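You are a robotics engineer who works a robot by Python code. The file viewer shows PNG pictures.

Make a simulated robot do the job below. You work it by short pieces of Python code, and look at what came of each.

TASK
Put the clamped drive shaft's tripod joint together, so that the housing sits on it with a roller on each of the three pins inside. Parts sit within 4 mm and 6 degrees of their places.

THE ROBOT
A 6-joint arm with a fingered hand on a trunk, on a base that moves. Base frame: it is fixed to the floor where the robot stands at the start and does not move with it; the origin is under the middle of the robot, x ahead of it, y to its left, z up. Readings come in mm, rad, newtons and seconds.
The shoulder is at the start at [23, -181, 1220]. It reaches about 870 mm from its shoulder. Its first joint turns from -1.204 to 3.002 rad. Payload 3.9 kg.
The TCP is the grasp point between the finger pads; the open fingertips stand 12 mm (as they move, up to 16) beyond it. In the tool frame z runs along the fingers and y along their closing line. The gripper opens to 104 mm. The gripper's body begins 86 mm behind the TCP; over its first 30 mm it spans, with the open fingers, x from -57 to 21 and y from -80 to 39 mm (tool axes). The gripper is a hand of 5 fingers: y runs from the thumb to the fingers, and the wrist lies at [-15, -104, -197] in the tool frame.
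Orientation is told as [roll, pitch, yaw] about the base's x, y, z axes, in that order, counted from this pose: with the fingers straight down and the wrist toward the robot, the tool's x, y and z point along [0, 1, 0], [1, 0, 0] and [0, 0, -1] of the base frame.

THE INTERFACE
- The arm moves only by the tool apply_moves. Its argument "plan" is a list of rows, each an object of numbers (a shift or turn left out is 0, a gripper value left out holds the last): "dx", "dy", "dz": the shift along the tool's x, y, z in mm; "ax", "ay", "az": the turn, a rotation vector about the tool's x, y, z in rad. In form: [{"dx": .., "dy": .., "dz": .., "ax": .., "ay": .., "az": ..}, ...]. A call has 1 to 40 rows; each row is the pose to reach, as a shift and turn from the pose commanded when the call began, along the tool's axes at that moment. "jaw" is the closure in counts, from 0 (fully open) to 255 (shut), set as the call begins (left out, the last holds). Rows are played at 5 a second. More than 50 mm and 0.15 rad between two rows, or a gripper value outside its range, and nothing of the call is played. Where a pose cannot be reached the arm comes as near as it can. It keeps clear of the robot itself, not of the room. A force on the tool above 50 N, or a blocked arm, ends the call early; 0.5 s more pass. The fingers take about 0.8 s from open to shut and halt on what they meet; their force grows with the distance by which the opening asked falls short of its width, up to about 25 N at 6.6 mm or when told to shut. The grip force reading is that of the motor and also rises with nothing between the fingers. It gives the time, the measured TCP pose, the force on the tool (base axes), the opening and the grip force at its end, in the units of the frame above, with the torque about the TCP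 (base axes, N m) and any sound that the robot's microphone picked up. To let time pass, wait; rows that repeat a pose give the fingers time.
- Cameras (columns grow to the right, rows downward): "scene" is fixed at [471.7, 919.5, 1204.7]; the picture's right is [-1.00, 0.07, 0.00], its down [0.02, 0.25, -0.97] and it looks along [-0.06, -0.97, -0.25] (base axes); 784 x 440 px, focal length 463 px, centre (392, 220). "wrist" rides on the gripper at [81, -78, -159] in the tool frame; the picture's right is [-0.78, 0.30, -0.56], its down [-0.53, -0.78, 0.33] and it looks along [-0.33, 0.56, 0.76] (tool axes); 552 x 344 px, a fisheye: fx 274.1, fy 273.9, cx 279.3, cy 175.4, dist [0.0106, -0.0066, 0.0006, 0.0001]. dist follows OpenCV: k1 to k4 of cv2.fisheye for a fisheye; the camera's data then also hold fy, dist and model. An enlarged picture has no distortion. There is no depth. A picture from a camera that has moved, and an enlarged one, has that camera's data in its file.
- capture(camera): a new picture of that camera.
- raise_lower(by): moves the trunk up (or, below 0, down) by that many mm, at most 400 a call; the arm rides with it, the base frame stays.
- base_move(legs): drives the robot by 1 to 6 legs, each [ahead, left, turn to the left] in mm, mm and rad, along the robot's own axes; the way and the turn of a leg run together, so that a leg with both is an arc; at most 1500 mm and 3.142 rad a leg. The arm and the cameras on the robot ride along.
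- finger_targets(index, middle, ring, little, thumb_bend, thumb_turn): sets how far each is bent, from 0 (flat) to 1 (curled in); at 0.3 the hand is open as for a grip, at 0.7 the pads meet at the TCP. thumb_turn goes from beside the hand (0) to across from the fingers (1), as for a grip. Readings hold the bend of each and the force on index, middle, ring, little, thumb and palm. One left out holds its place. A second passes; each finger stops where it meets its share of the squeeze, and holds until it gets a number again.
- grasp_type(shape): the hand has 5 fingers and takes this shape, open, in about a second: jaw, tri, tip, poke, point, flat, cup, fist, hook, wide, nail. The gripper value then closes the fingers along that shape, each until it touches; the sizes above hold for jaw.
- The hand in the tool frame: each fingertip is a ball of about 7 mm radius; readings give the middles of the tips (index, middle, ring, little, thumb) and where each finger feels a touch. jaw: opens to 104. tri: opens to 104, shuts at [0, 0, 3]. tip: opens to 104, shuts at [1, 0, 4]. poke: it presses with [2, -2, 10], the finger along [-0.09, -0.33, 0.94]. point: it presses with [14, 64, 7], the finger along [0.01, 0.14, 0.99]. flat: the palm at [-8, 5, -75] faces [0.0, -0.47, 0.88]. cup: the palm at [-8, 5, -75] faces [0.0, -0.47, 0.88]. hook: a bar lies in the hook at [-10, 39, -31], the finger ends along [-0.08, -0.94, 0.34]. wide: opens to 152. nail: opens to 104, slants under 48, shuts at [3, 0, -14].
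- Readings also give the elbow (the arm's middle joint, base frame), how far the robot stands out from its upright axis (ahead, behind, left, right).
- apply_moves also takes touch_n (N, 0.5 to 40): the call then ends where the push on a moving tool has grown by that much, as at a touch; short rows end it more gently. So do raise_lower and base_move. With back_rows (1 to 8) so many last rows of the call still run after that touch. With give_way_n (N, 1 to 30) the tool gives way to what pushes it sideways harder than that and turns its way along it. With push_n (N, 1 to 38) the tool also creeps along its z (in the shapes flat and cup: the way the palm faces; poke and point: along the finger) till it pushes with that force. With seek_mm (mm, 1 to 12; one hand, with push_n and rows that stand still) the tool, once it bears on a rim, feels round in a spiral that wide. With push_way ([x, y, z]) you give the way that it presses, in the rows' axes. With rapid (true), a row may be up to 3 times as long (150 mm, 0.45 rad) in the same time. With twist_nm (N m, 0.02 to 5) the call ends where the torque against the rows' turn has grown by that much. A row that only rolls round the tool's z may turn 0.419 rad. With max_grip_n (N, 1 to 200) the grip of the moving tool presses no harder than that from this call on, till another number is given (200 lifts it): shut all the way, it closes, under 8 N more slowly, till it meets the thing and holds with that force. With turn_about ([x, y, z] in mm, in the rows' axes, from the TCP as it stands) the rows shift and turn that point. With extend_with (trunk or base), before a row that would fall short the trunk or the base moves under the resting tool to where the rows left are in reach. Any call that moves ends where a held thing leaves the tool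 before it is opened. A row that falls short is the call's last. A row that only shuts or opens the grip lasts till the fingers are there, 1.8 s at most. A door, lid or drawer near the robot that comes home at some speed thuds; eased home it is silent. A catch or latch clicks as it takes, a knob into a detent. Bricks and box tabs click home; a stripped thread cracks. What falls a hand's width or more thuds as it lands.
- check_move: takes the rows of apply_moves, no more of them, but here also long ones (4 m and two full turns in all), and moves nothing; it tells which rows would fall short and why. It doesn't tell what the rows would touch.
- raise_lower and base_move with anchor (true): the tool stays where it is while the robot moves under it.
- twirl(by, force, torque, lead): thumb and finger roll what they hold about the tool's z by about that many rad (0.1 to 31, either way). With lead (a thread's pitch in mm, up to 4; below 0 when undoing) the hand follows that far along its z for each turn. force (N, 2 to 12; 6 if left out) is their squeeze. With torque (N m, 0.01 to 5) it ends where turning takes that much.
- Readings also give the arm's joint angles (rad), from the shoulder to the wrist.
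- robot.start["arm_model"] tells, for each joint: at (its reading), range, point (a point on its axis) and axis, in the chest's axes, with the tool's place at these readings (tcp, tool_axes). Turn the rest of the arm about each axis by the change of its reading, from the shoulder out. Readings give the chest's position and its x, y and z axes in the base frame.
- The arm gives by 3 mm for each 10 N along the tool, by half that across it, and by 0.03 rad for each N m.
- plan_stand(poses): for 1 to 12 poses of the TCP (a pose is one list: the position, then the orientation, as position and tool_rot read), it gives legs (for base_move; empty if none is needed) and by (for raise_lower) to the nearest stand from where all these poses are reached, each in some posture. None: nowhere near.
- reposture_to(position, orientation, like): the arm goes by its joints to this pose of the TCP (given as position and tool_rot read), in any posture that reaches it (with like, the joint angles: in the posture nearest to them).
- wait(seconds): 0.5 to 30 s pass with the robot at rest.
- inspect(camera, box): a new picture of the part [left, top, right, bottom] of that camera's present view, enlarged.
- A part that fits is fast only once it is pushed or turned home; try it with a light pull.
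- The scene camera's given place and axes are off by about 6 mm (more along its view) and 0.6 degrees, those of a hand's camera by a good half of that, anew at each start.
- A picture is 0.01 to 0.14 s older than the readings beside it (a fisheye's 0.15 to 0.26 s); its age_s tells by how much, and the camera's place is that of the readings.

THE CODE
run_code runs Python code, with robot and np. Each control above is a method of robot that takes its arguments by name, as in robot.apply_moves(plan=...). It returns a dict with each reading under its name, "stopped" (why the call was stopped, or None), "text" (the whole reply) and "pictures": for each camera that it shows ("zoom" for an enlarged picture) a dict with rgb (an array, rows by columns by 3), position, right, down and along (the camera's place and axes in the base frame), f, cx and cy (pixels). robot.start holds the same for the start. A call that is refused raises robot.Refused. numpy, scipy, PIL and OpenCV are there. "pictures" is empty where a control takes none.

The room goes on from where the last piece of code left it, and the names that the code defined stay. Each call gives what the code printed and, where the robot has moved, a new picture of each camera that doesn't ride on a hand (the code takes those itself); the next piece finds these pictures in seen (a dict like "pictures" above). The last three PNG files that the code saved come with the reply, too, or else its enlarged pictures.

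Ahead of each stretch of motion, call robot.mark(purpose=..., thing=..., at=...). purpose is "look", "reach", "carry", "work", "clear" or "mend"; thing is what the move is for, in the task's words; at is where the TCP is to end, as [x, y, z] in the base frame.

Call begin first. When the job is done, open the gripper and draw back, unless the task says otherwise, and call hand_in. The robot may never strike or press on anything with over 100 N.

Request:
begin()

```text
The code runs in /workdir/runs/start0.
clock: 0.0
position: [598.8, -288.0, 1065.1]
tool_rot: [0.0, 0.0, 0.0]
contact_force: [-0.6, -0.5, -1.0]
wrist_torque: [-0.02, 0.02, 0.01]
gripper_width: 103.8
finger_force: 0.0
shape: jaw
bend: [0.3, 0.3, 0.3, 0.3, 0.3, 0.97]
finger forces: [0.0, 0.0, 0.0, 0.0, 0.1, 0.0]
fingertips: [[6.7, 57.9, 2.2], [-11.2, 59.6, 4.1], [-28.1, 59.4, 0.0], [-43.1, 57.0, -19.3], [0.0, -58.8, 1.9]]
joint angles: [0.925, 0.171, 0.0, 1.648, 0.173, -1.878, 0.014]
elbow: [294.5, -240.9, 1033.8]
trunk travel left (down, up): [-325.0, 132.0]
robot x, y, heading: [3.5, -1.1, -0.005]
stands out: [675.0, 284.0, 284.0, 351.0]
chest position: [-15.2, -3.8, 1220.5]
chest axes: [[0.9988, 0.0001, -0.0493], [0.0, 1.0, 0.0024], [0.0493, -0.0024, 0.9988]]
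at 0 s; pictures: scene
```

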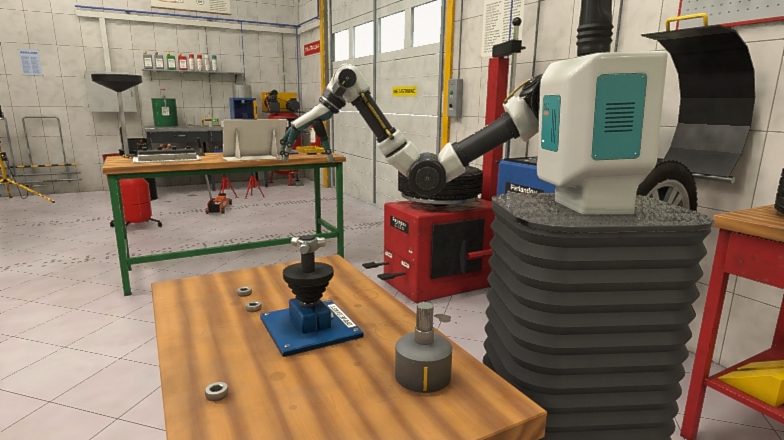

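```python
print(robot.start.keys())
print(robot.start['arm_model'])
p=robot.start['pictures']['scene']
print({k:v for k,v in p.items() if k!='rgb'})
from PIL import Image
def sv(a,n): Image.fromarray(a).save(n)
Z={}
for n,b in dict(sp=[268,222,348,282],all=[180,210,480,420],hs=[360,295,490,400]).items():
    r=robot.inspect(camera='scene',box=b); z=r['pictures']['zoom']; Z[n]=z; print(n,z['rgb'].shape,{k:v for k,v in z.items() if k!='rgb'}); sv(z['rgb'],n+'.png')
```

```text
dict_keys(['stopped', 'text', 'clock', 'position', 'tool_rot', 'contact_force', 'wrist_torque', 'gripper_width', 'finger_force', 'shape', 'bend', 'finger forces', 'fingertips', 'joint angles', 'elbow', 'trunk travel left (down, up)', 'robot x, y, heading', 'stands out', 'chest position', 'chest axes', 'pictures', 'arm_model'])
{'at': [0.92485, 0.17087, 0.0, 1.64829, 0.17349, -1.8778, 0.01344], 'range': [[-1.15192, 2.96706], [-0.40143, 2.56563], [0.0, 0.0], [0.03491, 2.51327], [-2.86234, 2.86234], [-2.00713, 2.00713], [-3.00197, 3.00197]], 'point': [[37.6, -108.7, 1.3], [37.6, -178.4, 1.4], [115.8, -195.4, -57.3], [316.3, -235.1, -170.4], [393.3, -238.7, -104.4], [504.7, -297.3, 70.1], [539.9, -297.5, 27.9]], 'axis': [[-0.0001, -1.0, 0.0024], [-0.6004, -0.0019, -0.7997], [0.0, 0.0, 0.0], [-0.1361, -0.9852, 0.1045], [0.5376, 0.0151, 0.8431], [0.0096, -0.9999, 0.0118], [0.6413, -0.0029, -0.7673]], 'slides': [False, False, False, False, False, False, False], 'tcp': [618.9, -283.0, -121.7], 'tool_axes': [[0.0007, 1.0, -0.0032], [0.9987, -0.0005, 0.0504], [0.0504, -0.0033, -0.9987]]}
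{'position': array([ 471.7,  919.5, 1204.7]), 'right': array([-0.9979,  0.0651,  0.    ]), 'down': array([ 0.0162,  0.2491, -0.9683]), 'along': array([-0.063 , -0.9663, -0.2496]), 'f': 463.3, 'cx': 392.0, 'cy': 220.0, 'age_s': 0.041}
sp (440, 784, 3) {'position': array([ 471.7,  919.5, 1204.7]), 'right': array([-0.9979,  0.0651,  0.    ]), 'down': array([ 0.0162,  0.2491, -0.9683]), 'along': array([-0.063 , -0.9663, -0.2496]), 'f': 3397.7, 'cx': 1008.0, 'cy': -14.7, 'age_s': 0.041}
all (440, 784, 3) {'position': array([ 471.7,  919.5, 1204.7]), 'right': array([-0.9979,  0.0651,  0.    ]), 'down': array([ 0.0162,  0.2491, -0.9683]), 'along': array([-0.063 , -0.9663, -0.2496]), 'f': 970.8, 'cx': 521.9, 'cy': 21.0, 'age_s': 0.041}
hs (440, 784, 3) {'position': array([ 471.7,  919.5, 1204.7]), 'right': array([-0.9979,  0.0651,  0.    ]), 'down': array([ 0.0162,  0.2491, -0.9683]), 'along': array([-0.063 , -0.9663, -0.2496]), 'f': 1941.6, 'cx': 253.7, 'cy': -314.3, 'age_s': 0.041}
at 0 s; pictures: sp.png, all.png, hs.png
```

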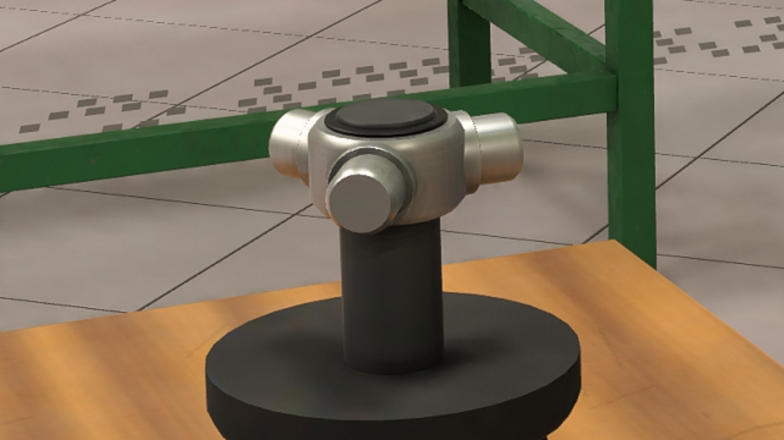

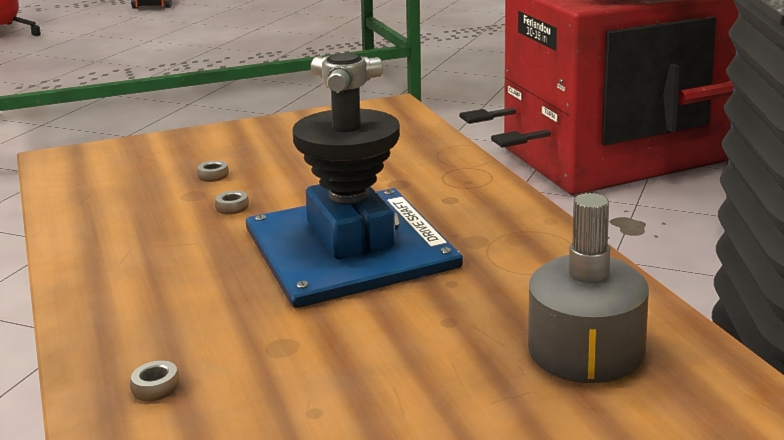

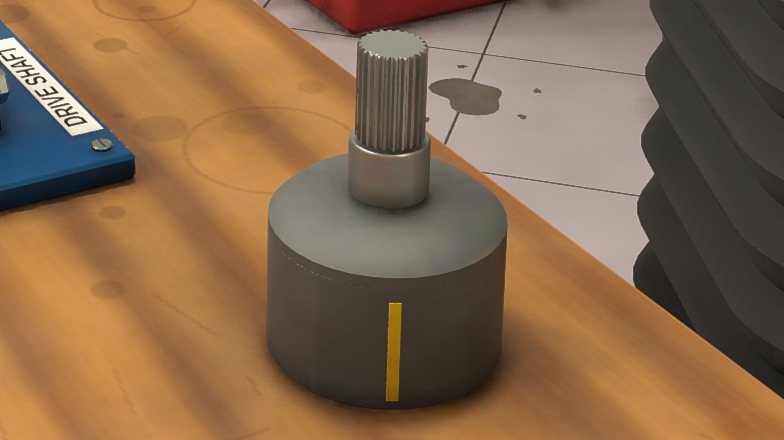

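```python
for n,b in dict(r12=[222,280,282,318],r3=[192,375,242,407]).items():
    r=robot.inspect(camera='scene',box=b); z=r['pictures']['zoom']; Z[n]=z; print(n,z['rgb'].shape,{k:v for k,v in z.items() if k!='rgb'}); sv(z['rgb'],n+'.png')
r=robot.capture(camera='wrist'); w=r['pictures']['wrist']; Z['w0']=w; print({k:v for k,v in w.items() if k!='rgb'}); sv(w['rgb'],'w0.png')
```

```text
r12 (440, 784, 3) {'position': array([ 471.7,  919.5, 1204.7]), 'right': array([-0.9979,  0.0651,  0.    ]), 'down': array([ 0.0162,  0.2491, -0.9683]), 'along': array([-0.063 , -0.9663, -0.2496]), 'f': 5364.8, 'cx': 2013.1, 'cy': -694.7, 'age_s': 0.041}
r3 (440, 784, 3) {'position': array([ 471.7,  919.5, 1204.7]), 'right': array([-0.9979,  0.0651,  0.    ]), 'down': array([ 0.0162,  0.2491, -0.9683]), 'along': array([-0.063 , -0.9663, -0.2496]), 'f': 6370.7, 'cx': 2798.2, 'cy': -2131.2, 'age_s': 0.041}
{'position': array([ 521.1, -207.6, 1224.6]), 'right': array([ 0.2951, -0.7776,  0.5551]), 'down': array([-0.7768, -0.5336, -0.3344]), 'along': array([ 0.5563, -0.3325, -0.7616]), 'f': 274.1, 'cx': 279.3, 'cy': 175.4, 'fy': 273.9, 'dist': array([ 0.0106, -0.0066,  0.0006,  0.0001]), 'model': 'fisheye', 'age_s': 0.188}
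at 0 s; pictures: r12.png, r3.png, w0.png
```

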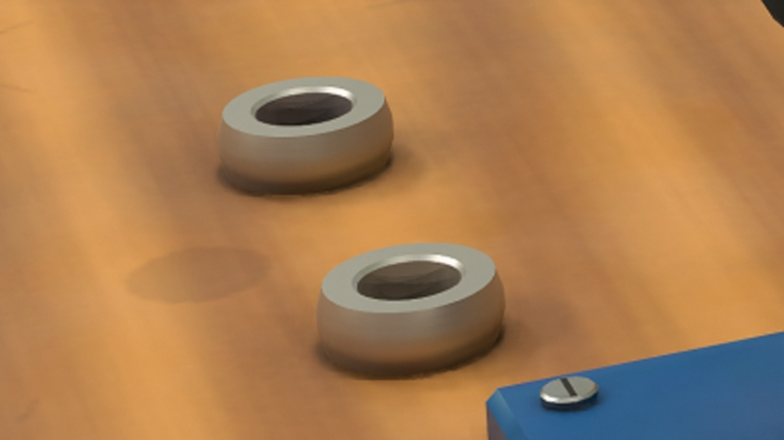

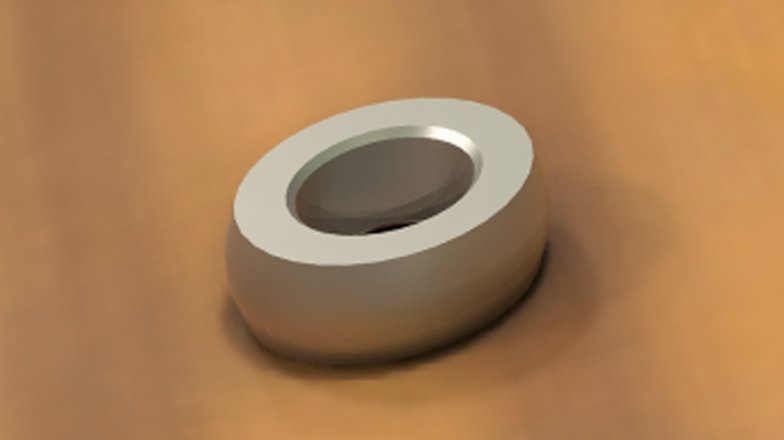

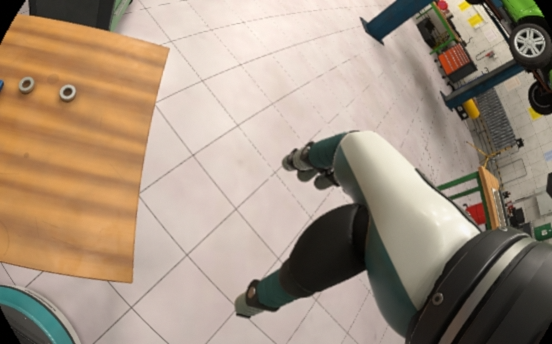

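```python
import cv2
from scipy.spatial.transform import Rotation as Rot
from scipy.optimize import least_squares
def ray(p,u,v):
    if p.get('model')=='fisheye':
        K=np.array([[p['f'],0,p['cx']],[0,p['fy'],p['cy']],[0,0,1]])
        x,y=cv2.fisheye.undistortPoints(np.array([[[u,v]]],float),K,np.array(p['dist']))[0,0]
    else:
        x=(u-p['cx'])/p['f']; y=(v-p['cy'])/p['f']
    d=x*np.array(p['right'])+y*np.array(p['down'])+np.array(p['along'])
    return np.array(p['position'],float),d/np.linalg.norm(d)
def proj(p,X):
    X=np.atleast_2d(X)-np.array(p['position'])
    c=np.stack([X@p['right'],X@p['down'],X@p['along']],1)
    if p.get('model')=='fisheye':
        r=np.hypot(c[:,0],c[:,1]); th=np.arctan2(r,c[:,2]); k=p['dist']
        td=th*(1+k[0]*th**2+k[1]*th**4+k[2]*th**6+k[3]*th**8)
        return np.stack([p['cx']+p['f']*td*c[:,0]/r,p['cy']+p['fy']*td*c[:,1]/r],1)
    return np.stack([p['cx']+p['f']*c[:,0]/c[:,2],p['cy']+p['f']*c[:,1]/c[:,2]],1)
def tri(*rs):
    A=np.zeros((3,3));b=np.zeros(3)
    for o,d in rs:
        M=np.eye(3)-np.outer(d,d);A+=M;b+=M@o
    X=np.linalg.solve(A,b)
    return X,[np.linalg.norm(np.cross(X-o,d)) for o,d in rs]
def onz(p,u,v,z):
    o,d=ray(p,u,v); return o+d*(z-o[2])/d[2]
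r=robot.inspect(camera='wrist',box=[0,60,96,120]); z=r['pictures']['zoom']; Z['w0z']=z; print(z['rgb'].shape,{k:v for k,v in z.items() if k!='rgb'}); sv(z['rgb'],'w0z.png')
r=robot.inspect(camera='scene',box=[250,280,370,365]); z=r['pictures']['zoom']; Z['base']=z; sv(z['rgb'],'base.png')
r=robot.inspect(camera='scene',box=[284,228,332,260]); z=r['pictures']['zoom']; Z['sp2']=z; sv(z['rgb'],'sp2.png')
```

```text
(552, 552, 3) {'position': array([ 521.1, -207.6, 1224.6]), 'right': array([ 0.2951, -0.7776,  0.5551]), 'down': array([-0.7768, -0.5336, -0.3344]), 'along': array([ 0.5563, -0.3325, -0.7616]), 'f': 549.0, 'cx': 991.0, 'cy': 547.0, 'age_s': 0.188}
at 0 s; pictures: w0z.png, base.png, sp2.png
```

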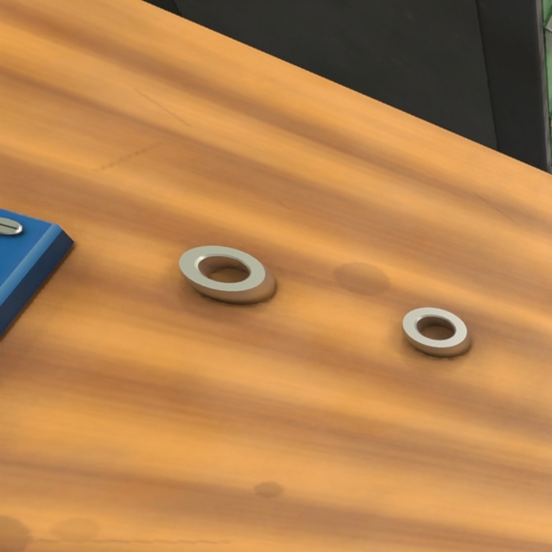

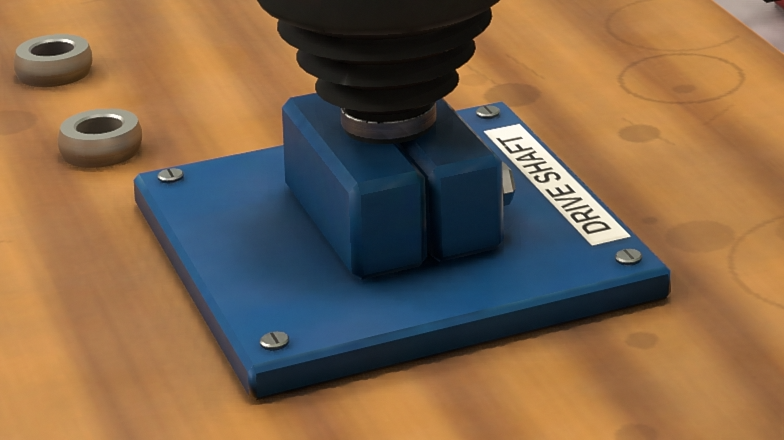

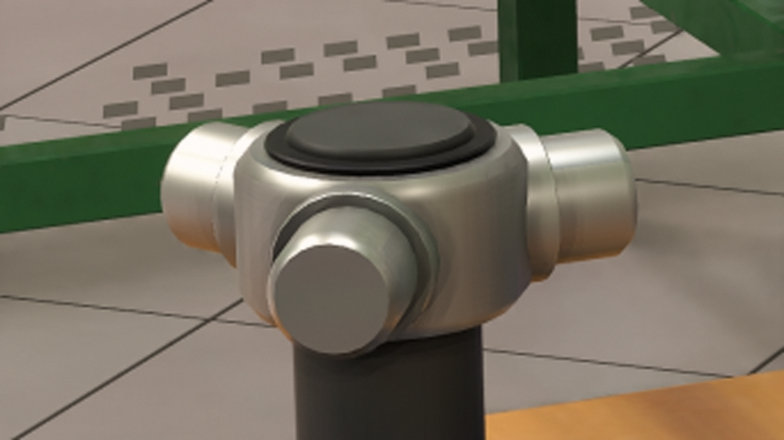

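```python
A1,e=tri(ray(Z['r12'],304,106),ray(Z['w0z'],434.5,327));print(A1,e)
A2,e=tri(ray(Z['r12'],409,277),ray(Z['w0z'],222.5,268));print(A2,e)
print(tri(ray(Z['r12'],568,389),ray(Z['w0z'],2,225)))
S=robot.start['pictures']['scene']; W=Z['w0']
print('corner',tri(ray(S,152.5,282),ray(W,169,47)),tri(ray(S,338,255),ray(W,132,282)))
zt=(A1[2]+A2[2])/2
for n,z,pts in [('r1',Z['r12'],[(221,118),(385,95),(251,112),(357,100)]),('r2',Z['r12'],[(322,289),(496,265),(351,285),(467,270)]),('r3',Z['r3'],[(384,180),(235,215),(533,147),(287,200),(483,160)])]:
    print(n,[onz(z,u,v,zt).round(1) for u,v in pts])
for u,v in [(169,174),(273,338),(628,255),(487,110)]: print(onz(Z['base'],u,v,zt))
```

```text
[713.65083287  16.13542158 828.5431803 ] [np.float64(3.0749793674681936), np.float64(3.07497936746814)]
[679.38164081  90.17911018 829.03342879] [np.float64(2.611217075871532), np.float64(2.6112170758716298)]
(array([644.06478138, 139.62328886, 832.02612047]), [np.float64(2.4134191812001453), np.float64(2.413419181200148)])
corner (array([928.97965494, -55.94836487, 820.21545989]), [np.float64(2.643180693979552), np.float64(2.6431806939797977)]) (array([ 531.9179817 , -235.18994872,  814.54531164]), [np.float64(5.705457239950173), np.float64(5.7054572399498795)])
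r1 [array([730.5,  18. , 828.8]), array([703.9,   9.4, 828.8]), array([725.9,  15.7, 828.8]), array([708.4,  11.4, 828.8])]
r2 [array([695.7,  91.2, 828.8]), array([669.2,  83.6, 828.8]), array([691.3,  90. , 828.8]), array([673.5,  85.3, 828.8])]
r3 [array([672.5, 356.1, 828.8]), array([685.3, 360.9, 828.8]), array([659.5, 351.5, 828.8]), array([681. , 358.8, 828.8]), array([663.8, 353.4, 828.8])]
[648.72647451 131.32919088 828.78830454]
[594.81998665 247.95653905 828.78830454]
[486.83984014 201.67260429 828.78830454]
[540.65682144  84.55076333 828.78830454]
at 0 s; pictures: none, as the robot has not moved
```

```python
r=robot.inspect(camera='scene',box=[255,55,400,175]); z=r['pictures']['zoom']; Z['hand0']=z; sv(z['rgb'],'hand0.png')
C=np.mean([onz(Z['base'],u,v,831) for u,v in [(169,174),(273,338),(628,255),(487,110)]],0);print(C)
z=Z['sp2'];print({k:v for k,v in z.items() if k!='rgb'})
def ony(p,u,v,y):
    o,d=ray(p,u,v); return o+d*(y-o[1])/d[1]
print('top',ony(z,380,127,C[1]), ony(z,235,200,C[1]),ony(z,529,200,C[1]))
im=cv2.resize(z['rgb'][80:380,140:660],None,fx=2.5,fy=2.5,interpolation=cv2.INTER_CUBIC); sv(im,'sp2big.png')
z=Z['hs']
for u,v in [(268,345),(501,345),(385,408)]: print(onz(z,u,v,818))
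for u,v in [(546,412),(338,255),(152.5,282),(168,439)]: print(onz(S,u,v,818))
```

```text
[567.19560223 170.80831    831.        ]
{'position': array([ 471.7,  919.5, 1204.7]), 'right': array([-0.9979,  0.0651,  0.    ]), 'down': array([ 0.0162,  0.2491, -0.9683]), 'along': array([-0.063 , -0.9663, -0.2496]), 'f': 6370.7, 'cx': 1547.0, 'cy': -110.0, 'age_s': 0.041}
top [564.73058296 170.80831    984.0062602 ] [582.58063612 170.80831    975.10779976] [547.181309   170.80831    974.39271183]
[428.34432902 330.33529853 818.        ]
[348.281994   335.55832489 818.        ]
[392.77975179 368.30297431 818.        ]
[241.19045134 419.59205248 818.        ]
[ 537.03962702 -224.80707515  818.        ]
[935.74971624 -66.2870103  818.        ]
[705.21993125 438.37351268 818.        ]
at 0 s; pictures: hand0.png, sp2big.png
```

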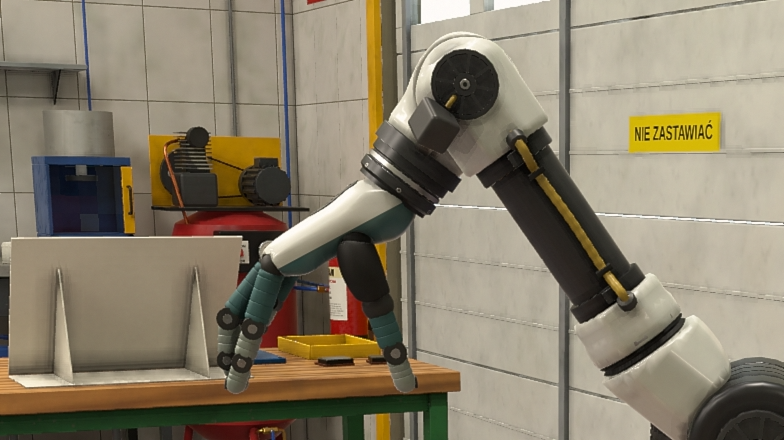

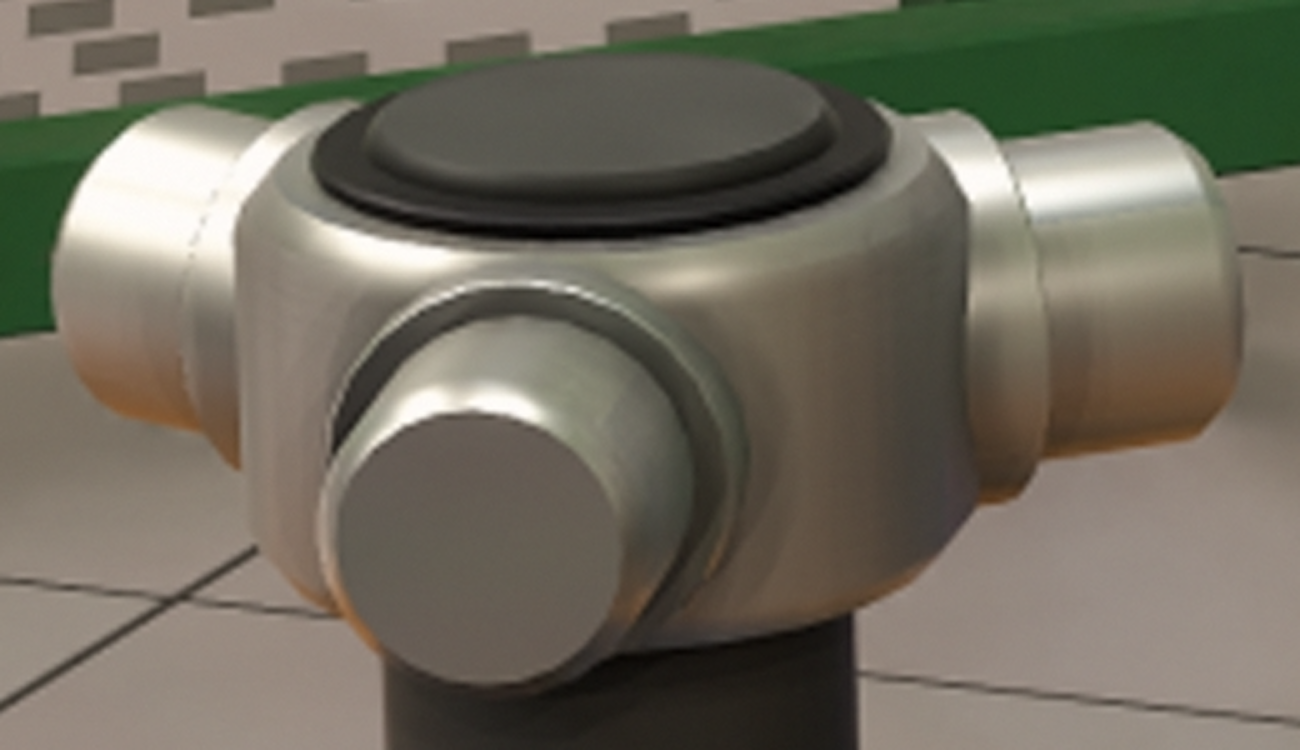

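```python
def circ(c,n,r,N=180):
    n=np.array(n,float);n/=np.linalg.norm(n)
    a=np.cross(n,[0,0,1.]) if abs(n[2])<.9 else np.cross(n,[1.,0,0]); a/=np.linalg.norm(a); b=np.cross(n,a)
    t=np.linspace(0,2*np.pi,N)
    return np.array(c)+r*(np.outer(np.cos(t),a)+np.outer(np.sin(t),b))
def dcurve(P,pts):
    out=[]
    A=P[:-1];B=P[1:];D=B-A;L=(D**2).sum(1)+1e-12
    for q in np.atleast_2d(pts):
        t=np.clip(((q-A)*D).sum(1)/L,0,1); E=q-(A+t[:,None]*D); d=np.linalg.norm(E,axis=1); i=d.argmin()
        out.append(d[i]*np.sign(D[i,0]*E[i,1]-D[i,1]*E[i,0]))
    return np.array(out)
def sub(p,x0,y0,x1,y1,s):
    q=dict(p); q['rgb']=cv2.resize(p['rgb'][y0:y1,x0:x1],None,fx=s,fy=s,interpolation=cv2.INTER_CUBIC)
    q['f']=p['f']*s; q['cx']=(p['cx']-x0)*s; q['cy']=(p['cy']-y0)*s
    if 'fy' in p: q['fy']=p['fy']*s
    return q
def draw(p,curves,name,col=(255,0,0)):
    im=p['rgb'].copy()
    for c in curves:
        P=proj(p,c); cv2.polylines(im,[np.round((P-0.5)*16).astype(np.int32)],False,col,1,cv2.LINE_AA,4)
    sv(im,name)
B=sub(Z['sp2'],140,80,660,380,2.5)
def pd(a): return np.array([np.cos(a),np.sin(a),0])
def model(x):
    cx,cz,yaw,Le,re,rp,Ls,rs,ht,rt,ch=x
    c=np.array([cx,171,cz]); m={}
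    for i in range(3):
        n=pd(yaw+i*2*np.pi/3)
        m['e%d'%i]=circ(c+n*Le,n,re); m['c%d'%i]=circ(c+n*(Le-ch),n,rp); m['b%d'%i]=circ(c+n*Ls,n,rp); m['s%d'%i]=circ(c+n*Ls,n,rs)
    m['t']=circ(c+[0,0,ht],[0,0,1],rt)
    return m
obs={'e0':[(337,549),(620,549),(478,411),(478,686),(379,451),(579,452)],'t':[(372,128),(828,100),(600,172),(620,52)],
 'c1':[(1145,122),(1195,438)],'e1':[(1243,310),(1215,180)],'c2':[(180,104),(130,417),(52,290)],'b0':[(692,490),(520,314),(640,372)],'s0':[(520,283),(400,330),(330,460),(722,490)],'s1':[(1048,380),(1020,495),(950,112),(1030,230)],'s2':[(186,320),(215,205)]}
def res(x):
    m=model(x); return np.concatenate([dcurve(proj(B,m[k]),v) for k,v in obs.items()])
s=least_squares(res,[565,972,1.3,33,6.5,7.7,21,9.5,12,11,2]);print(s.x.round(3),np.degrees(s.x[2]),s.fun.round(1))
draw(B,model(s.x).values(),'fit.png')
```

```text
[564.5   972.197   1.481  33.224   6.819   7.84   19.068   9.4    12.11
  10.857   4.091] 84.84168130233554 [-10.9   4.8  13.9 -16.4   0.1  16.8   3.9  -2.1  -3.7  -2.9   2.5 -15.8
  18.1   4.    1.5  -4.1  -4.6  -5.9  -1.  -12.   -1.6  -3.9   7.   -8.8
   5.8 -11.9   0.9   7.   -1.6   0.5]
at 0 s; pictures: fit.png
```

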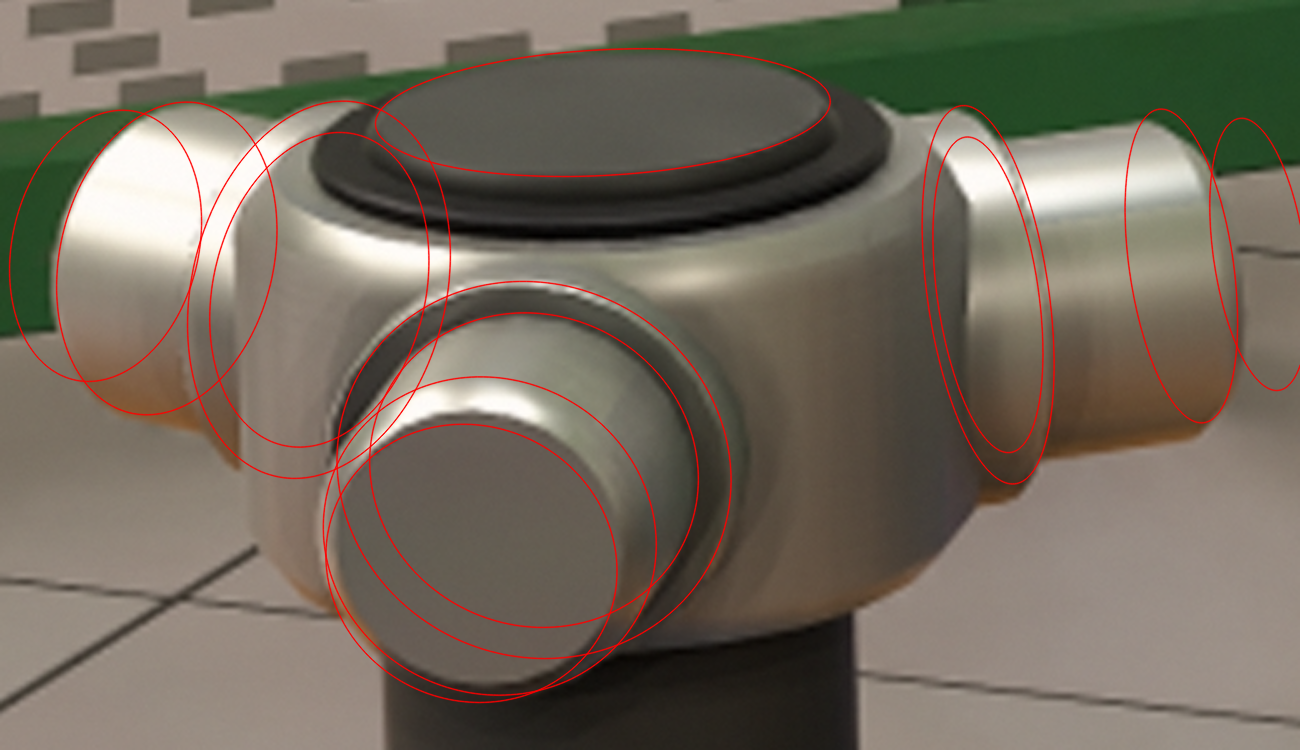

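```python
s=least_squares(res,[564.5,971.8,1.48,30.5,6.6,7.8,19,9.5,12.3,10.8,1.2]);print(s.x.round(3),np.degrees(s.x[2]),s.fun.round(1))
draw(B,model(s.x).values(),'fit.png'); spx=s.x.copy()
print(robot.start['arm_model']['tcp'])
```

```text
[5.64679e+02 9.71835e+02 1.47300e+00 2.99070e+01 6.72800e+00 7.96000e+00
 1.89870e+01 9.48100e+00 1.24900e+01 1.08590e+01 7.66000e-01] 84.39762123489876 [-1.5 -0.4  1.2  0.9 -4.7  4.3  0.3  1.5 -3.2 -3.3  0.  -5.  -1.5 -0.2
 -2.   4.1 -1.8 -2.3  3.3 -4.8  3.6 -4.3 -0.4 -4.2  1.3 -4.2 -2.4  0.6
  0.5 -0.5]
[618.9, -283.0, -121.7]
at 0 s; pictures: fit.png
```

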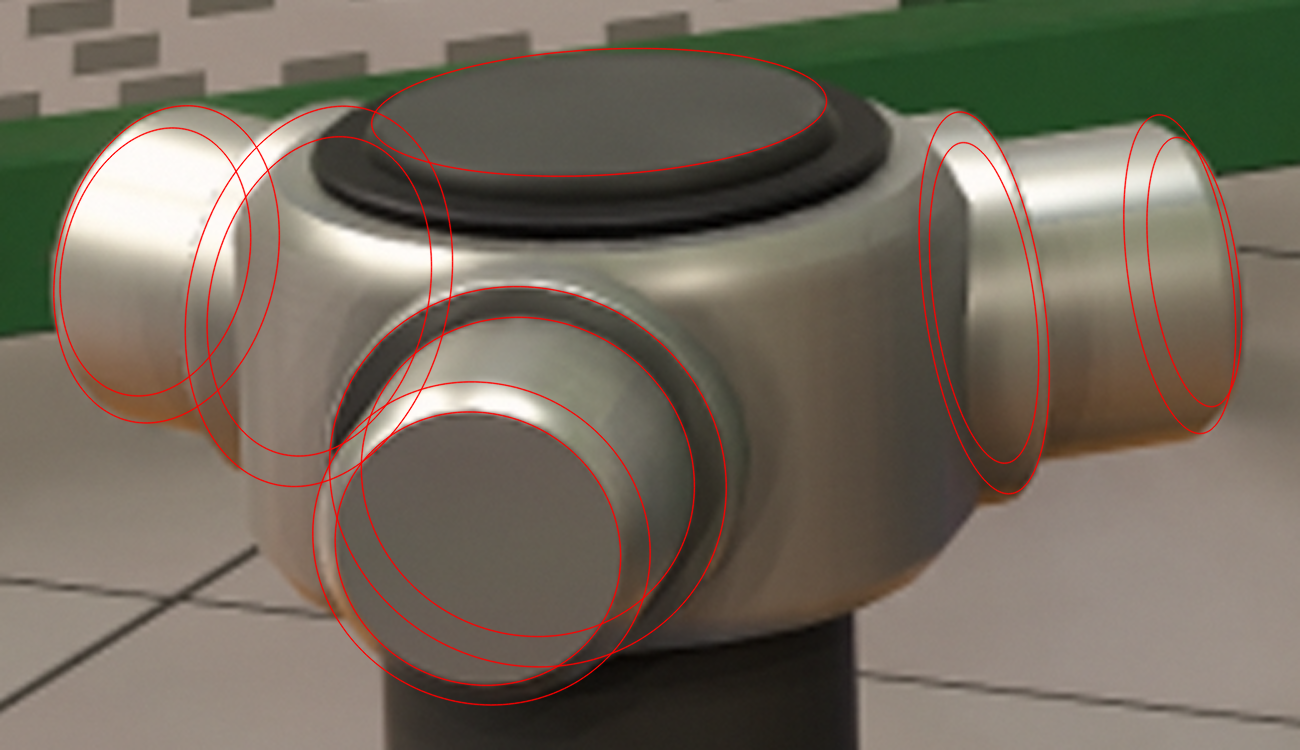

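```python
AM=robot.start['arm_model']
R0=np.array([[0,1,0],[1,0,0],[0,0,-1.]]).T
def rot2R(rpy): return Rot.from_euler('xyz',rpy).as_matrix()@R0
def R2rot(R): return Rot.from_matrix(R@R0.T).as_euler('xyz')
JI=[0,1,3,4,5,6]
q0=np.array(AM['at'])[JI]; PT=np.array(AM['point'])[JI]; AX=np.array(AM['axis'])[JI]; AX/=np.linalg.norm(AX,axis=1)[:,None]
RG=np.array(AM['range'])[JI]; TC=np.array(AM['tcp']); TA=Rot.from_matrix(np.array(AM['tool_axes']).T).as_matrix()
def rodr(a,t):
    K=np.array([[0,-a[2],a[1]],[a[2],0,-a[0]],[-a[1],a[0],0]]);return np.eye(3)+np.sin(t)*K+(1-np.cos(t))*K@K
def fk(q,ch,full=False):
    R=ch[1].copy();p=ch[0].copy();ps=[];axs=[]
    for i in range(6):
        ps.append(p+R@PT[i]);axs.append(R@AX[i])
        Ri=rodr(AX[i],q[i]-q0[i]); p=p+R@(PT[i]-Ri@PT[i]); R=R@Ri
    if full: return p+R@TC,R@TA,np.array(ps),np.array(axs)
    return p+R@TC,R@TA
def chest(r): return np.array(r['chest position'],float),Rot.from_matrix(np.array(r['chest axes']).T).as_matrix()
def ik(P,R,ch,qi,it=60):
    q=np.array(qi,float)
    for k in range(it):
        p,Rr,ps,axs=fk(q,ch,True)
        e=np.r_[(P-p)/300,Rot.from_matrix(R@Rr.T).as_rotvec()]
        if np.linalg.norm(e)<1e-4: break
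        J=np.vstack([np.cross(axs,p-ps).T/300,axs.T])
        dq=J.T@np.linalg.solve(J@J.T+1e-3*np.eye(6),e); m=np.abs(dq).max()
        if m>.4:dq*=.4/m
        q=np.clip(q+dq,RG[:,0],RG[:,1])
    return q,np.linalg.norm(e)
rng=np.random.default_rng(0)
def iks(P,R,ch,n=12):
    out=[]
    for k in range(n):
        q,e=ik(P,R,ch,q0 if k==0 else rng.uniform(RG[:,0],RG[:,1]))
        if e<2e-3 and not any(np.abs(q-o).max()<.05 for o in out): out.append(q)
    return out
CH0=chest(robot.start); print(fk(q0,CH0))
def marg(q): return np.minimum(q-RG[:,0],RG[:,1]-q).min()
def movedch(x,y,h,dz=0):
    Rz=rodr([0,0,1],h); return Rz@CH0[0]+[x,y,dz],Rz@CH0[1]
SP=np.array([565,171,972.]); YAW=np.radians(84.4)
def Rins(i,roll,t=0):
    n=-pd(YAW+i*2*np.pi/3); y=np.array([0,0,-1.]); x=np.cross(y,n)
    return np.c_[x,y,n]@rodr([0,0,1],roll)@rodr([0,1,0],-t)
np.set_printoptions(precision=2,suppress=True,linewidth=150)
for i in range(3):
    P=SP+pd(YAW+i*2*np.pi/3)*30
    for roll in [-1.57,-.8,0,.8,1.57]:
        R=Rins(i,roll)
        print(i,roll,robot.plan_stand(poses=[list(P)+list(R2rot(R))])['text'][:150])
```

```text
(array([ 596.94513129, -286.43972723, 1067.7576587 ]), array([[ 5.31741073e-04,  9.99999251e-01,  1.10280311e-03],
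       [ 9.99999485e-01, -5.30787634e-04, -8.64671885e-04],
       [-8.64085883e-04,  1.10326233e-03, -9.99999018e-01]]))
0 -1.57 legs: [[75.0, 675.0, 0.0]]
by: -300.0
0 -0.8 legs: [[75.0, 150.0, 0.0], [0.0, 0.0, 1.047]]
by: -100.0
solution.py:74: UserWarning: Gimbal lock detected. Setting third angle to zero since it is not possible to uniquely determine all angles.
0 0 legs: [[0.0, 150.0, 0.0], [0.0, 0.0, 1.047]]
by: -100.0
0 0.8 legs: [[0.0, 225.0, 0.0], [0.0, 0.0, 0.524]]
by: -100.0
0 1.57 legs: [[0.0, 225.0, 0.0], [0.0, 0.0, 0.524]]
by: -100.0
1 -1.57 legs: [[-75.0, 300.0, 0.0]]
by: 0.0
1 -0.8 legs: [[-75.0, 75.0, 0.0], [0.0, 0.0, 0.524]]
by: 0.0
1 0 legs: [[0.0, 225.0, 0.0]]
by: 0.0
1 0.8 legs: [[0.0, 150.0, 0.0]]
by: 0.0
1 1.57 legs: [[-75.0, 75.0, 0.0]]
by: 0.0
2 -1.57 legs: [[150.0, 75.0, 0.0]]
by: -100.0
2 -0.8 legs: [[75.0, 0.0, 0.0], [0.0, 0.0, 0.262]]
by: -200.0
2 0 legs: [[150.0, 75.0, 0.0], [0.0, 0.0, 0.524]]
by: -100.0
2 0.8 legs: [[150.0, 0.0, 0.0], [0.0, 0.0, 1.047]]
by: 0.0
2 1.57 legs: [[225.0, -75.0, 0.0], [0.0, 0.0, 0.524]]
by: -300.0
at 0 s; pictures: scene
```

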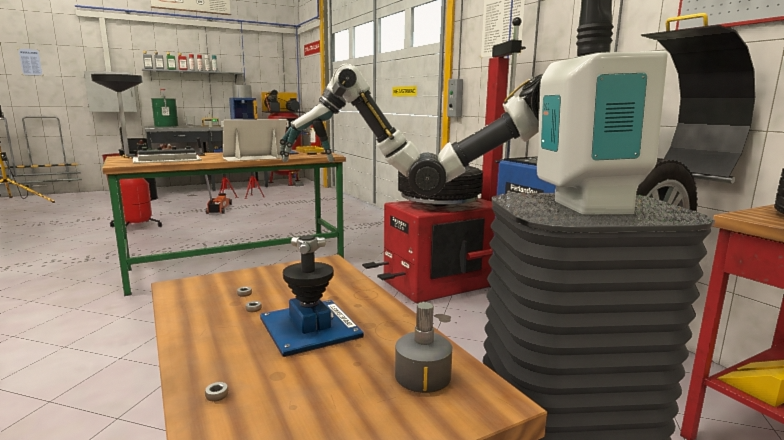

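```python
import time,warnings; warnings.filterwarnings('ignore')
U=pd(np.radians(24.3));V=pd(np.radians(114.3))
RL=[np.array([714,15,824.]),np.array([680,89,824.]),np.array([671,357,824.])]
HS=np.array([388,332,915.])
# analytic-ish reach test through the wrist centre
Wt=TA.T@(PT[4]-TC); print(Wt)
def Rdown(yaw): return rot2R([0,0,yaw])
seeds=[q0,np.array([.6,.5,1.2,1.2,-1.2,0]),np.array([.6,.5,1.2,-1.2,-1.2,0]),np.array([1.2,1.2,1.2,0,-1.2,0])]
def best(P,R,ch):
    b=None
    for s_ in seeds:
        q,e=ik(P,R,ch,s_,25)
        if e<2e-3 and (b is None or marg(q)>marg(b)): b=q
    return b
t0=time.time()
for (u,v,h,dz) in [(70,0,.42,-100),(70,100,.42,-100),(70,0,.9,-100),(70,-100,.9,-100),(70,100,.9,-100),(70,-100,1.3,-100)]:
    b=U*u+V*v; ch=movedch(b[0],b[1],h,dz); print('stand',u,v,h,dz,b)
    for i in range(3):
        P=SP+pd(YAW+i*2*np.pi/3)*25
        o=[]
        for roll in np.arange(-2,2.1,.5):
            q=best(P,Rins(i,roll),ch); o.append('  -  ' if q is None else '%5.2f'%marg(q))
        print(' pin',i,' '.join(o))
    for i in range(3):
        o=[]
        for yw in np.arange(-1,2.1,.5):
            q=best(RL[i],Rdown(yw),ch); o.append('  -  ' if q is None else '%5.2f'%marg(q))
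        print(' rol',i,' '.join(o))
print(time.time()-t0)
for n,b in dict(room=[480,160,784,440]).items():
    r=robot.inspect(camera='scene',box=b); z=r['pictures']['zoom']; Z[n]=z; sv(z['rgb'],n+'.png')
```

```text
[ -15.   -104.38 -197.26]
stand 70 0 0.42 -100 [63.8  28.81  0.  ]
 pin 0   -     -     -     -     -     -     -     -     -  
 pin 1   -     -     -     -     -     -     -     -    0.07
 pin 2  0.50  0.48  0.25   -     -     -     -     -     -  
 rol 0  0.21  0.32  0.42  0.43  0.37  0.22  0.04
 rol 1  0.12  0.13  0.19  0.33  0.33  0.20  0.03
 rol 2   -     -     -     -    0.01   -     -  
stand 70 100 0.42 -100 [ 22.65 119.95   0.  ]
 pin 0   -     -     -     -     -     -     -     -     -  
 pin 1  0.02   -     -     -     -    0.11  0.24  0.04  0.49
 pin 2  0.32  0.36  0.17   -     -     -     -     -     -  
 rol 0  0.27  0.40  0.48  0.52  0.45  0.25   -  
 rol 1  0.22  0.37  0.43  0.44  0.39  0.23  0.05
 rol 2   -     -    0.00  0.07  0.17  0.26   -  
stand 70 0 0.9 -100 [63.8  28.81  0.  ]
 pin 0   -     -     -     -     -     -     -    0.00  0.01
 pin 1  0.16   -     -     -     -     -     -     -     -  
 pin 2   -     -     -    0.49  0.14   -     -     -     -  
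 rol 0   -    0.10   -     -     -     -    0.55
 rol 1   -    0.00  0.24   -     -     -    0.50
 rol 2   -    0.29  0.32  0.41  0.52  0.45  0.31
stand 70 -100 0.9 -100 [104.95 -62.33   0.  ]
 pin 0   -     -     -     -     -     -     -     -     -  
 pin 1   -     -     -     -     -     -     -     -     -  
 pin 2  0.15  0.42  0.58  0.58  0.09   -     -     -     -  
 rol 0   -    0.00  0.20  0.39   -    0.63  0.47
 rol 1   -    0.05  0.18  0.36  0.47  0.58  0.33
 rol 2   -     -    0.18  0.23  0.33  0.43  0.48
stand 70 100 0.9 -100 [ 22.65 119.95   0.  ]
 pin 0   -     -     -     -     -     -     -    0.09  0.13
 pin 1  0.31  0.21  0.07   -     -     -     -     -     -  
 pin 2   -     -     -     -    0.08   -     -     -     -  
 rol 0  0.04   -     -     -     -     -    0.36
 rol 1   -    0.18   -     -     -     -    0.54
 rol 2  0.12  0.26  0.39  0.47  0.50  0.43  0.24
stand 70 -100 1.3 -100 [104.95 -62.33   0.  ]
 pin 0   -     -     -     -     -     -     -     -     -  
 pin 1  0.33  0.18  0.08   -     -     -     -     -     -  
 pin 2   -     -     -     -     -     -    0.04   -     -  
 rol 0   -     -     -     -     -     -     -  
 rol 1   -     -     -     -     -     -     -  
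 rol 2  0.05  0.13  0.28  0.40  0.53  0.58  0.43
3.791069984436035
at 0 s; pictures: room.png
```

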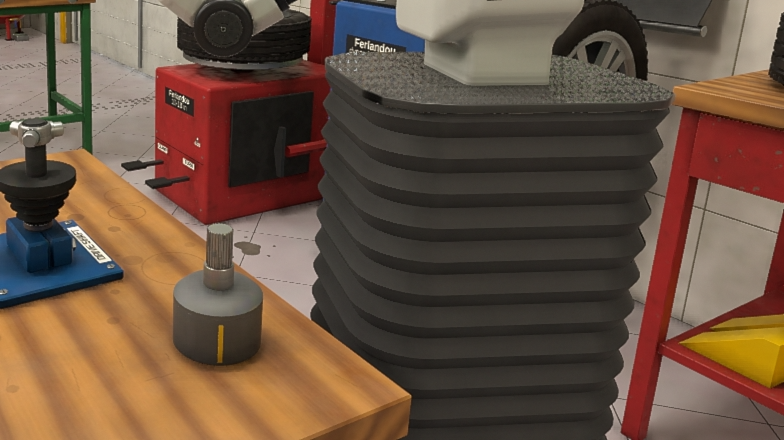

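```python
def lineint(p1,a1,p2,a2): return tri((p1,a1),(p2,a2))
SH,e=lineint(PT[0],AX[0],PT[1],AX[1]);print(SH,e)
WC,e=tri((PT[3],AX[3]),(PT[4],AX[4]),(PT[5],AX[5]));print(WC,e)
Wt=TA.T@(WC-TC)
def sp1(a,u,v):
    u=u-a*(a@u);v=v-a*(a@v);return np.arctan2(a@np.cross(u,v),u@v)
def sp2(a1,a2,u,v):
    c=a1@a2;al=(c*(a2@u)-a1@v)/(c*c-1);be=(c*(a1@v)-a2@u)/(c*c-1);cr=np.cross(a1,a2)
    g=(u@u-al*al-be*be-2*al*be*c)/(cr@cr)
    if g<0:return []
    return [(sp1(a1,z,v),sp1(a2,u,z)) for z in (al*a1+be*a2+s_*np.sqrt(g)*cr for s_ in(1,-1))]
def wrap(a,i):
    m=RG[i].mean(); return (a-m+np.pi)%(2*np.pi)-np.pi+m
qe=np.linspace(RG[2,0],RG[2,1],400); We=np.array([PT[2]+rodr(AX[2],t-q0[2])@(WC-PT[2])-SH for t in qe]); De=np.linalg.norm(We,axis=1); im_=De.argmax(); print(De.max(),De.min(),qe[im_])
def pik(w):
    d=np.linalg.norm(w)
    if d>De.max() or d<De.min(): return []
    t=np.interp(-d,-De[im_:],qe[im_:]); R3=rodr(AX[2],t-q0[2]); u=PT[2]+R3@(WC-PT[2])-SH; u*=d/np.linalg.norm(u)
    o=[]
    for a,b in sp2(AX[0],AX[1],u,w):
        A=wrap(a+q0[0],0);Bq=wrap(b+q0[1],1)
        if RG[0,0]<A<RG[0,1] and RG[1,0]<Bq<RG[1,1]: o.append((A,Bq,t,rodr(AX[0],a)@rodr(AX[1],b)@R3))
    return o
def aik(P,R,ch):
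    Rc=ch[1].T@R; w=ch[1].T@(P-ch[0])+Rc@Wt-SH; o=[]
    for A,Bq,t,Ra in pik(w):
        M=Ra.T@Rc@TA.T
        for a,b in sp2(AX[3],AX[4],AX[5],M@AX[5]):
            N=(rodr(AX[3],a)@rodr(AX[4],b)).T@M; c=sp1(AX[5],AX[4],N@AX[4])
            q=np.array([A,Bq,t,wrap(a+q0[3],3),wrap(b+q0[4],4),wrap(c+q0[5],5)])
            if marg(q)>0:o.append(q)
    return o
print(aik(*fk(q0,CH0),CH0),q0)
print('cart leg',onz(Z['room'],635,437,0),'trunk top',[onz(Z['room'],u,v,1000).round() for u,v in[(327,62),(380,105),(670,98)]])
def bm(P,R,ch,neg=True):
    qs=[q for q in aik(P,R,ch) if (q[4]<-.3 or not neg)]
    return max([marg(q) for q in qs],default=-1)
t0=time.time();out=[]
rolls=np.arange(-2,2.01,.25);yws=np.arange(-1.5,2.6,.5)
for u in [0,70]:
 for v in [-200,-100,0,100,200,300]:
  for h in [0,.3,.6,.9,1.2]:
   for dz in [-200,-100,0]:
    b=U*u+V*v; ch=movedch(b[0],b[1],h,dz); row=[u,v,h,dz]
    for i in range(3):
        P=SP+pd(YAW+i*2*np.pi/3)*35
        m=[bm(P,Rins(i,r_),ch,False) for r_ in rolls]; row+=[max(m),rolls[np.argmax(m)]]
    for i in range(3):
        m=[bm(RL[i],Rdown(y_),ch) for y_ in yws]; row+=[max(m),yws[np.argmax(m)]]
    out.append(row)
out=np.array(out);print(time.time()-t0)
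for nm,cols in [('all',[4,6,8,10,12,14]),('p0 r2',[4,14]),('p1p2 r0r1',[6,8,10,12]),('p0p1 r1r2',[4,6,12,14])]:
    sc=out[:,cols].min(1);print(nm);print(out[np.argsort(-sc)[:6]])
```

```text
[  37.61 -178.4     1.45] [np.float64(0.02298430934965916), np.float64(0.022984309349648284)]
[ 504.39 -266.46   69.72] [np.float64(30.87963025611456), np.float64(0.026760880818148935), np.float64(30.879642688456105)]
638.1212183918099 261.04138795378634 0.2026185714285714
[array([ 0.92,  0.17,  1.65,  0.17, -1.88,  0.01])] [ 0.92  0.17  1.65  0.17 -1.88  0.01]
cart leg [-716.03 -459.31    0.  ] trunk top [array([ 193.,  -35., 1000.]), array([ 198.,  187., 1000.]), array([-132.,  179., 1000.])]
2.7976152896881104
all
[[  70.    200.      0.9     0.      0.13    1.75    0.25   -2.      0.31   -1.25    0.92   -0.5     0.64   -0.5     0.87    1.  ]
 [   0.    100.      0.6  -200.      0.12    2.      0.25    2.      0.32   -1.75    0.46    0.5     0.36    1.      0.39    1.  ]
 [   0.    100.      0.9  -100.      0.12    1.75    0.19   -2.      0.46   -1.25    0.82    0.      0.99    1.      0.67    1.  ]
 [   0.    100.      0.6  -100.      0.1     1.5     0.41    2.      0.27   -1.5     0.68    0.5     0.58    0.5     0.4     1.  ]
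 [  70.    100.      1.2     0.      0.1     0.      0.18   -2.      0.3     0.25    0.53   -1.5     0.17   -1.5     1.07    1.5 ]
 [  70.    200.      0.6  -100.      0.22    2.      0.1    -2.      0.17   -1.5     0.88    0.5     0.74    0.5     0.54    1.  ]]
p0 r2
[[   0.    300.      0.6  -200.      0.45    2.      0.23   -2.     -1.     -2.      0.65    0.      0.6     0.5     0.62    0.5 ]
 [  70.    300.      0.6  -100.      0.43    2.      0.16   -2.     -1.     -2.      0.89    0.5     0.89    0.5     0.6     0.5 ]
 [   0.    300.      0.6  -100.      0.42    1.75    0.37   -2.     -1.     -2.      0.53    0.      0.81    0.5     0.65    0.5 ]
 [  70.    300.      0.6     0.      0.39    1.75    0.47    2.     -1.     -2.      0.89    0.      1.06    0.5     0.76    1.  ]
 [   0.    300.      0.6     0.      0.4     1.5     0.88    2.     -1.     -2.     -1.     -1.5     0.75    0.      0.38    0.5 ]
 [  70.    300.      0.6  -200.      0.44    2.     -1.     -2.     -1.     -2.      0.67    0.5     0.68    0.5     0.38    0.5 ]]
p1p2 r0r1
[[   0.      0.      0.9     0.     -1.     -2.      0.5     2.      0.64   -1.25    1.11    1.      0.96    1.      0.55    1.  ]
 [   0.   -100.      0.9     0.     -1.     -2.      0.45    1.75    0.8    -1.5     0.92    1.      0.79    1.     -1.     -1.5 ]
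 [   0.   -200.      1.2     0.     -1.     -2.      0.45    2.      0.89   -0.75    0.9     2.      0.92    1.5    -1.     -1.5 ]
 [   0.      0.      0.6     0.     -1.     -2.      0.5     1.75    0.44   -1.5     0.78    1.      0.68    1.     -1.     -1.5 ]
 [   0.      0.      1.2     0.     -1.     -2.      0.41   -2.      0.63   -1.75    0.69   -0.5     0.81    0.      0.92    1.  ]
 [   0.   -100.      1.2     0.     -1.     -2.      0.41    2.      0.74   -2.      0.72    0.      0.93    2.      0.74    1.5 ]]
p0p1 r1r2
[[  70.    300.      0.6     0.      0.39    1.75    0.47    2.     -1.     -2.      0.89    0.      1.06    0.5     0.76    1.  ]
 [   0.    300.      0.6     0.      0.4     1.5     0.88    2.     -1.     -2.     -1.     -1.5     0.75    0.      0.38    0.5 ]
 [   0.    300.      0.6  -100.      0.42    1.75    0.37   -2.     -1.     -2.      0.53    0.      0.81    0.5     0.65    0.5 ]
 [   0.    200.      0.6     0.      0.27    1.5     0.81    2.     -1.     -2.      0.83    0.      0.94    0.5     0.45    0.5 ]
 [   0.    200.      0.6  -100.      0.26    1.75    0.56    2.     -1.     -2.      0.8     0.5     0.71    0.5     0.57    1.  ]
 [   0.    300.      0.9     0.      0.26    1.75    0.27   -2.     -1.     -2.      0.55    0.      1.02    0.      0.94    0.5 ]]
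at 0 s; pictures: none, as the robot has not moved
```

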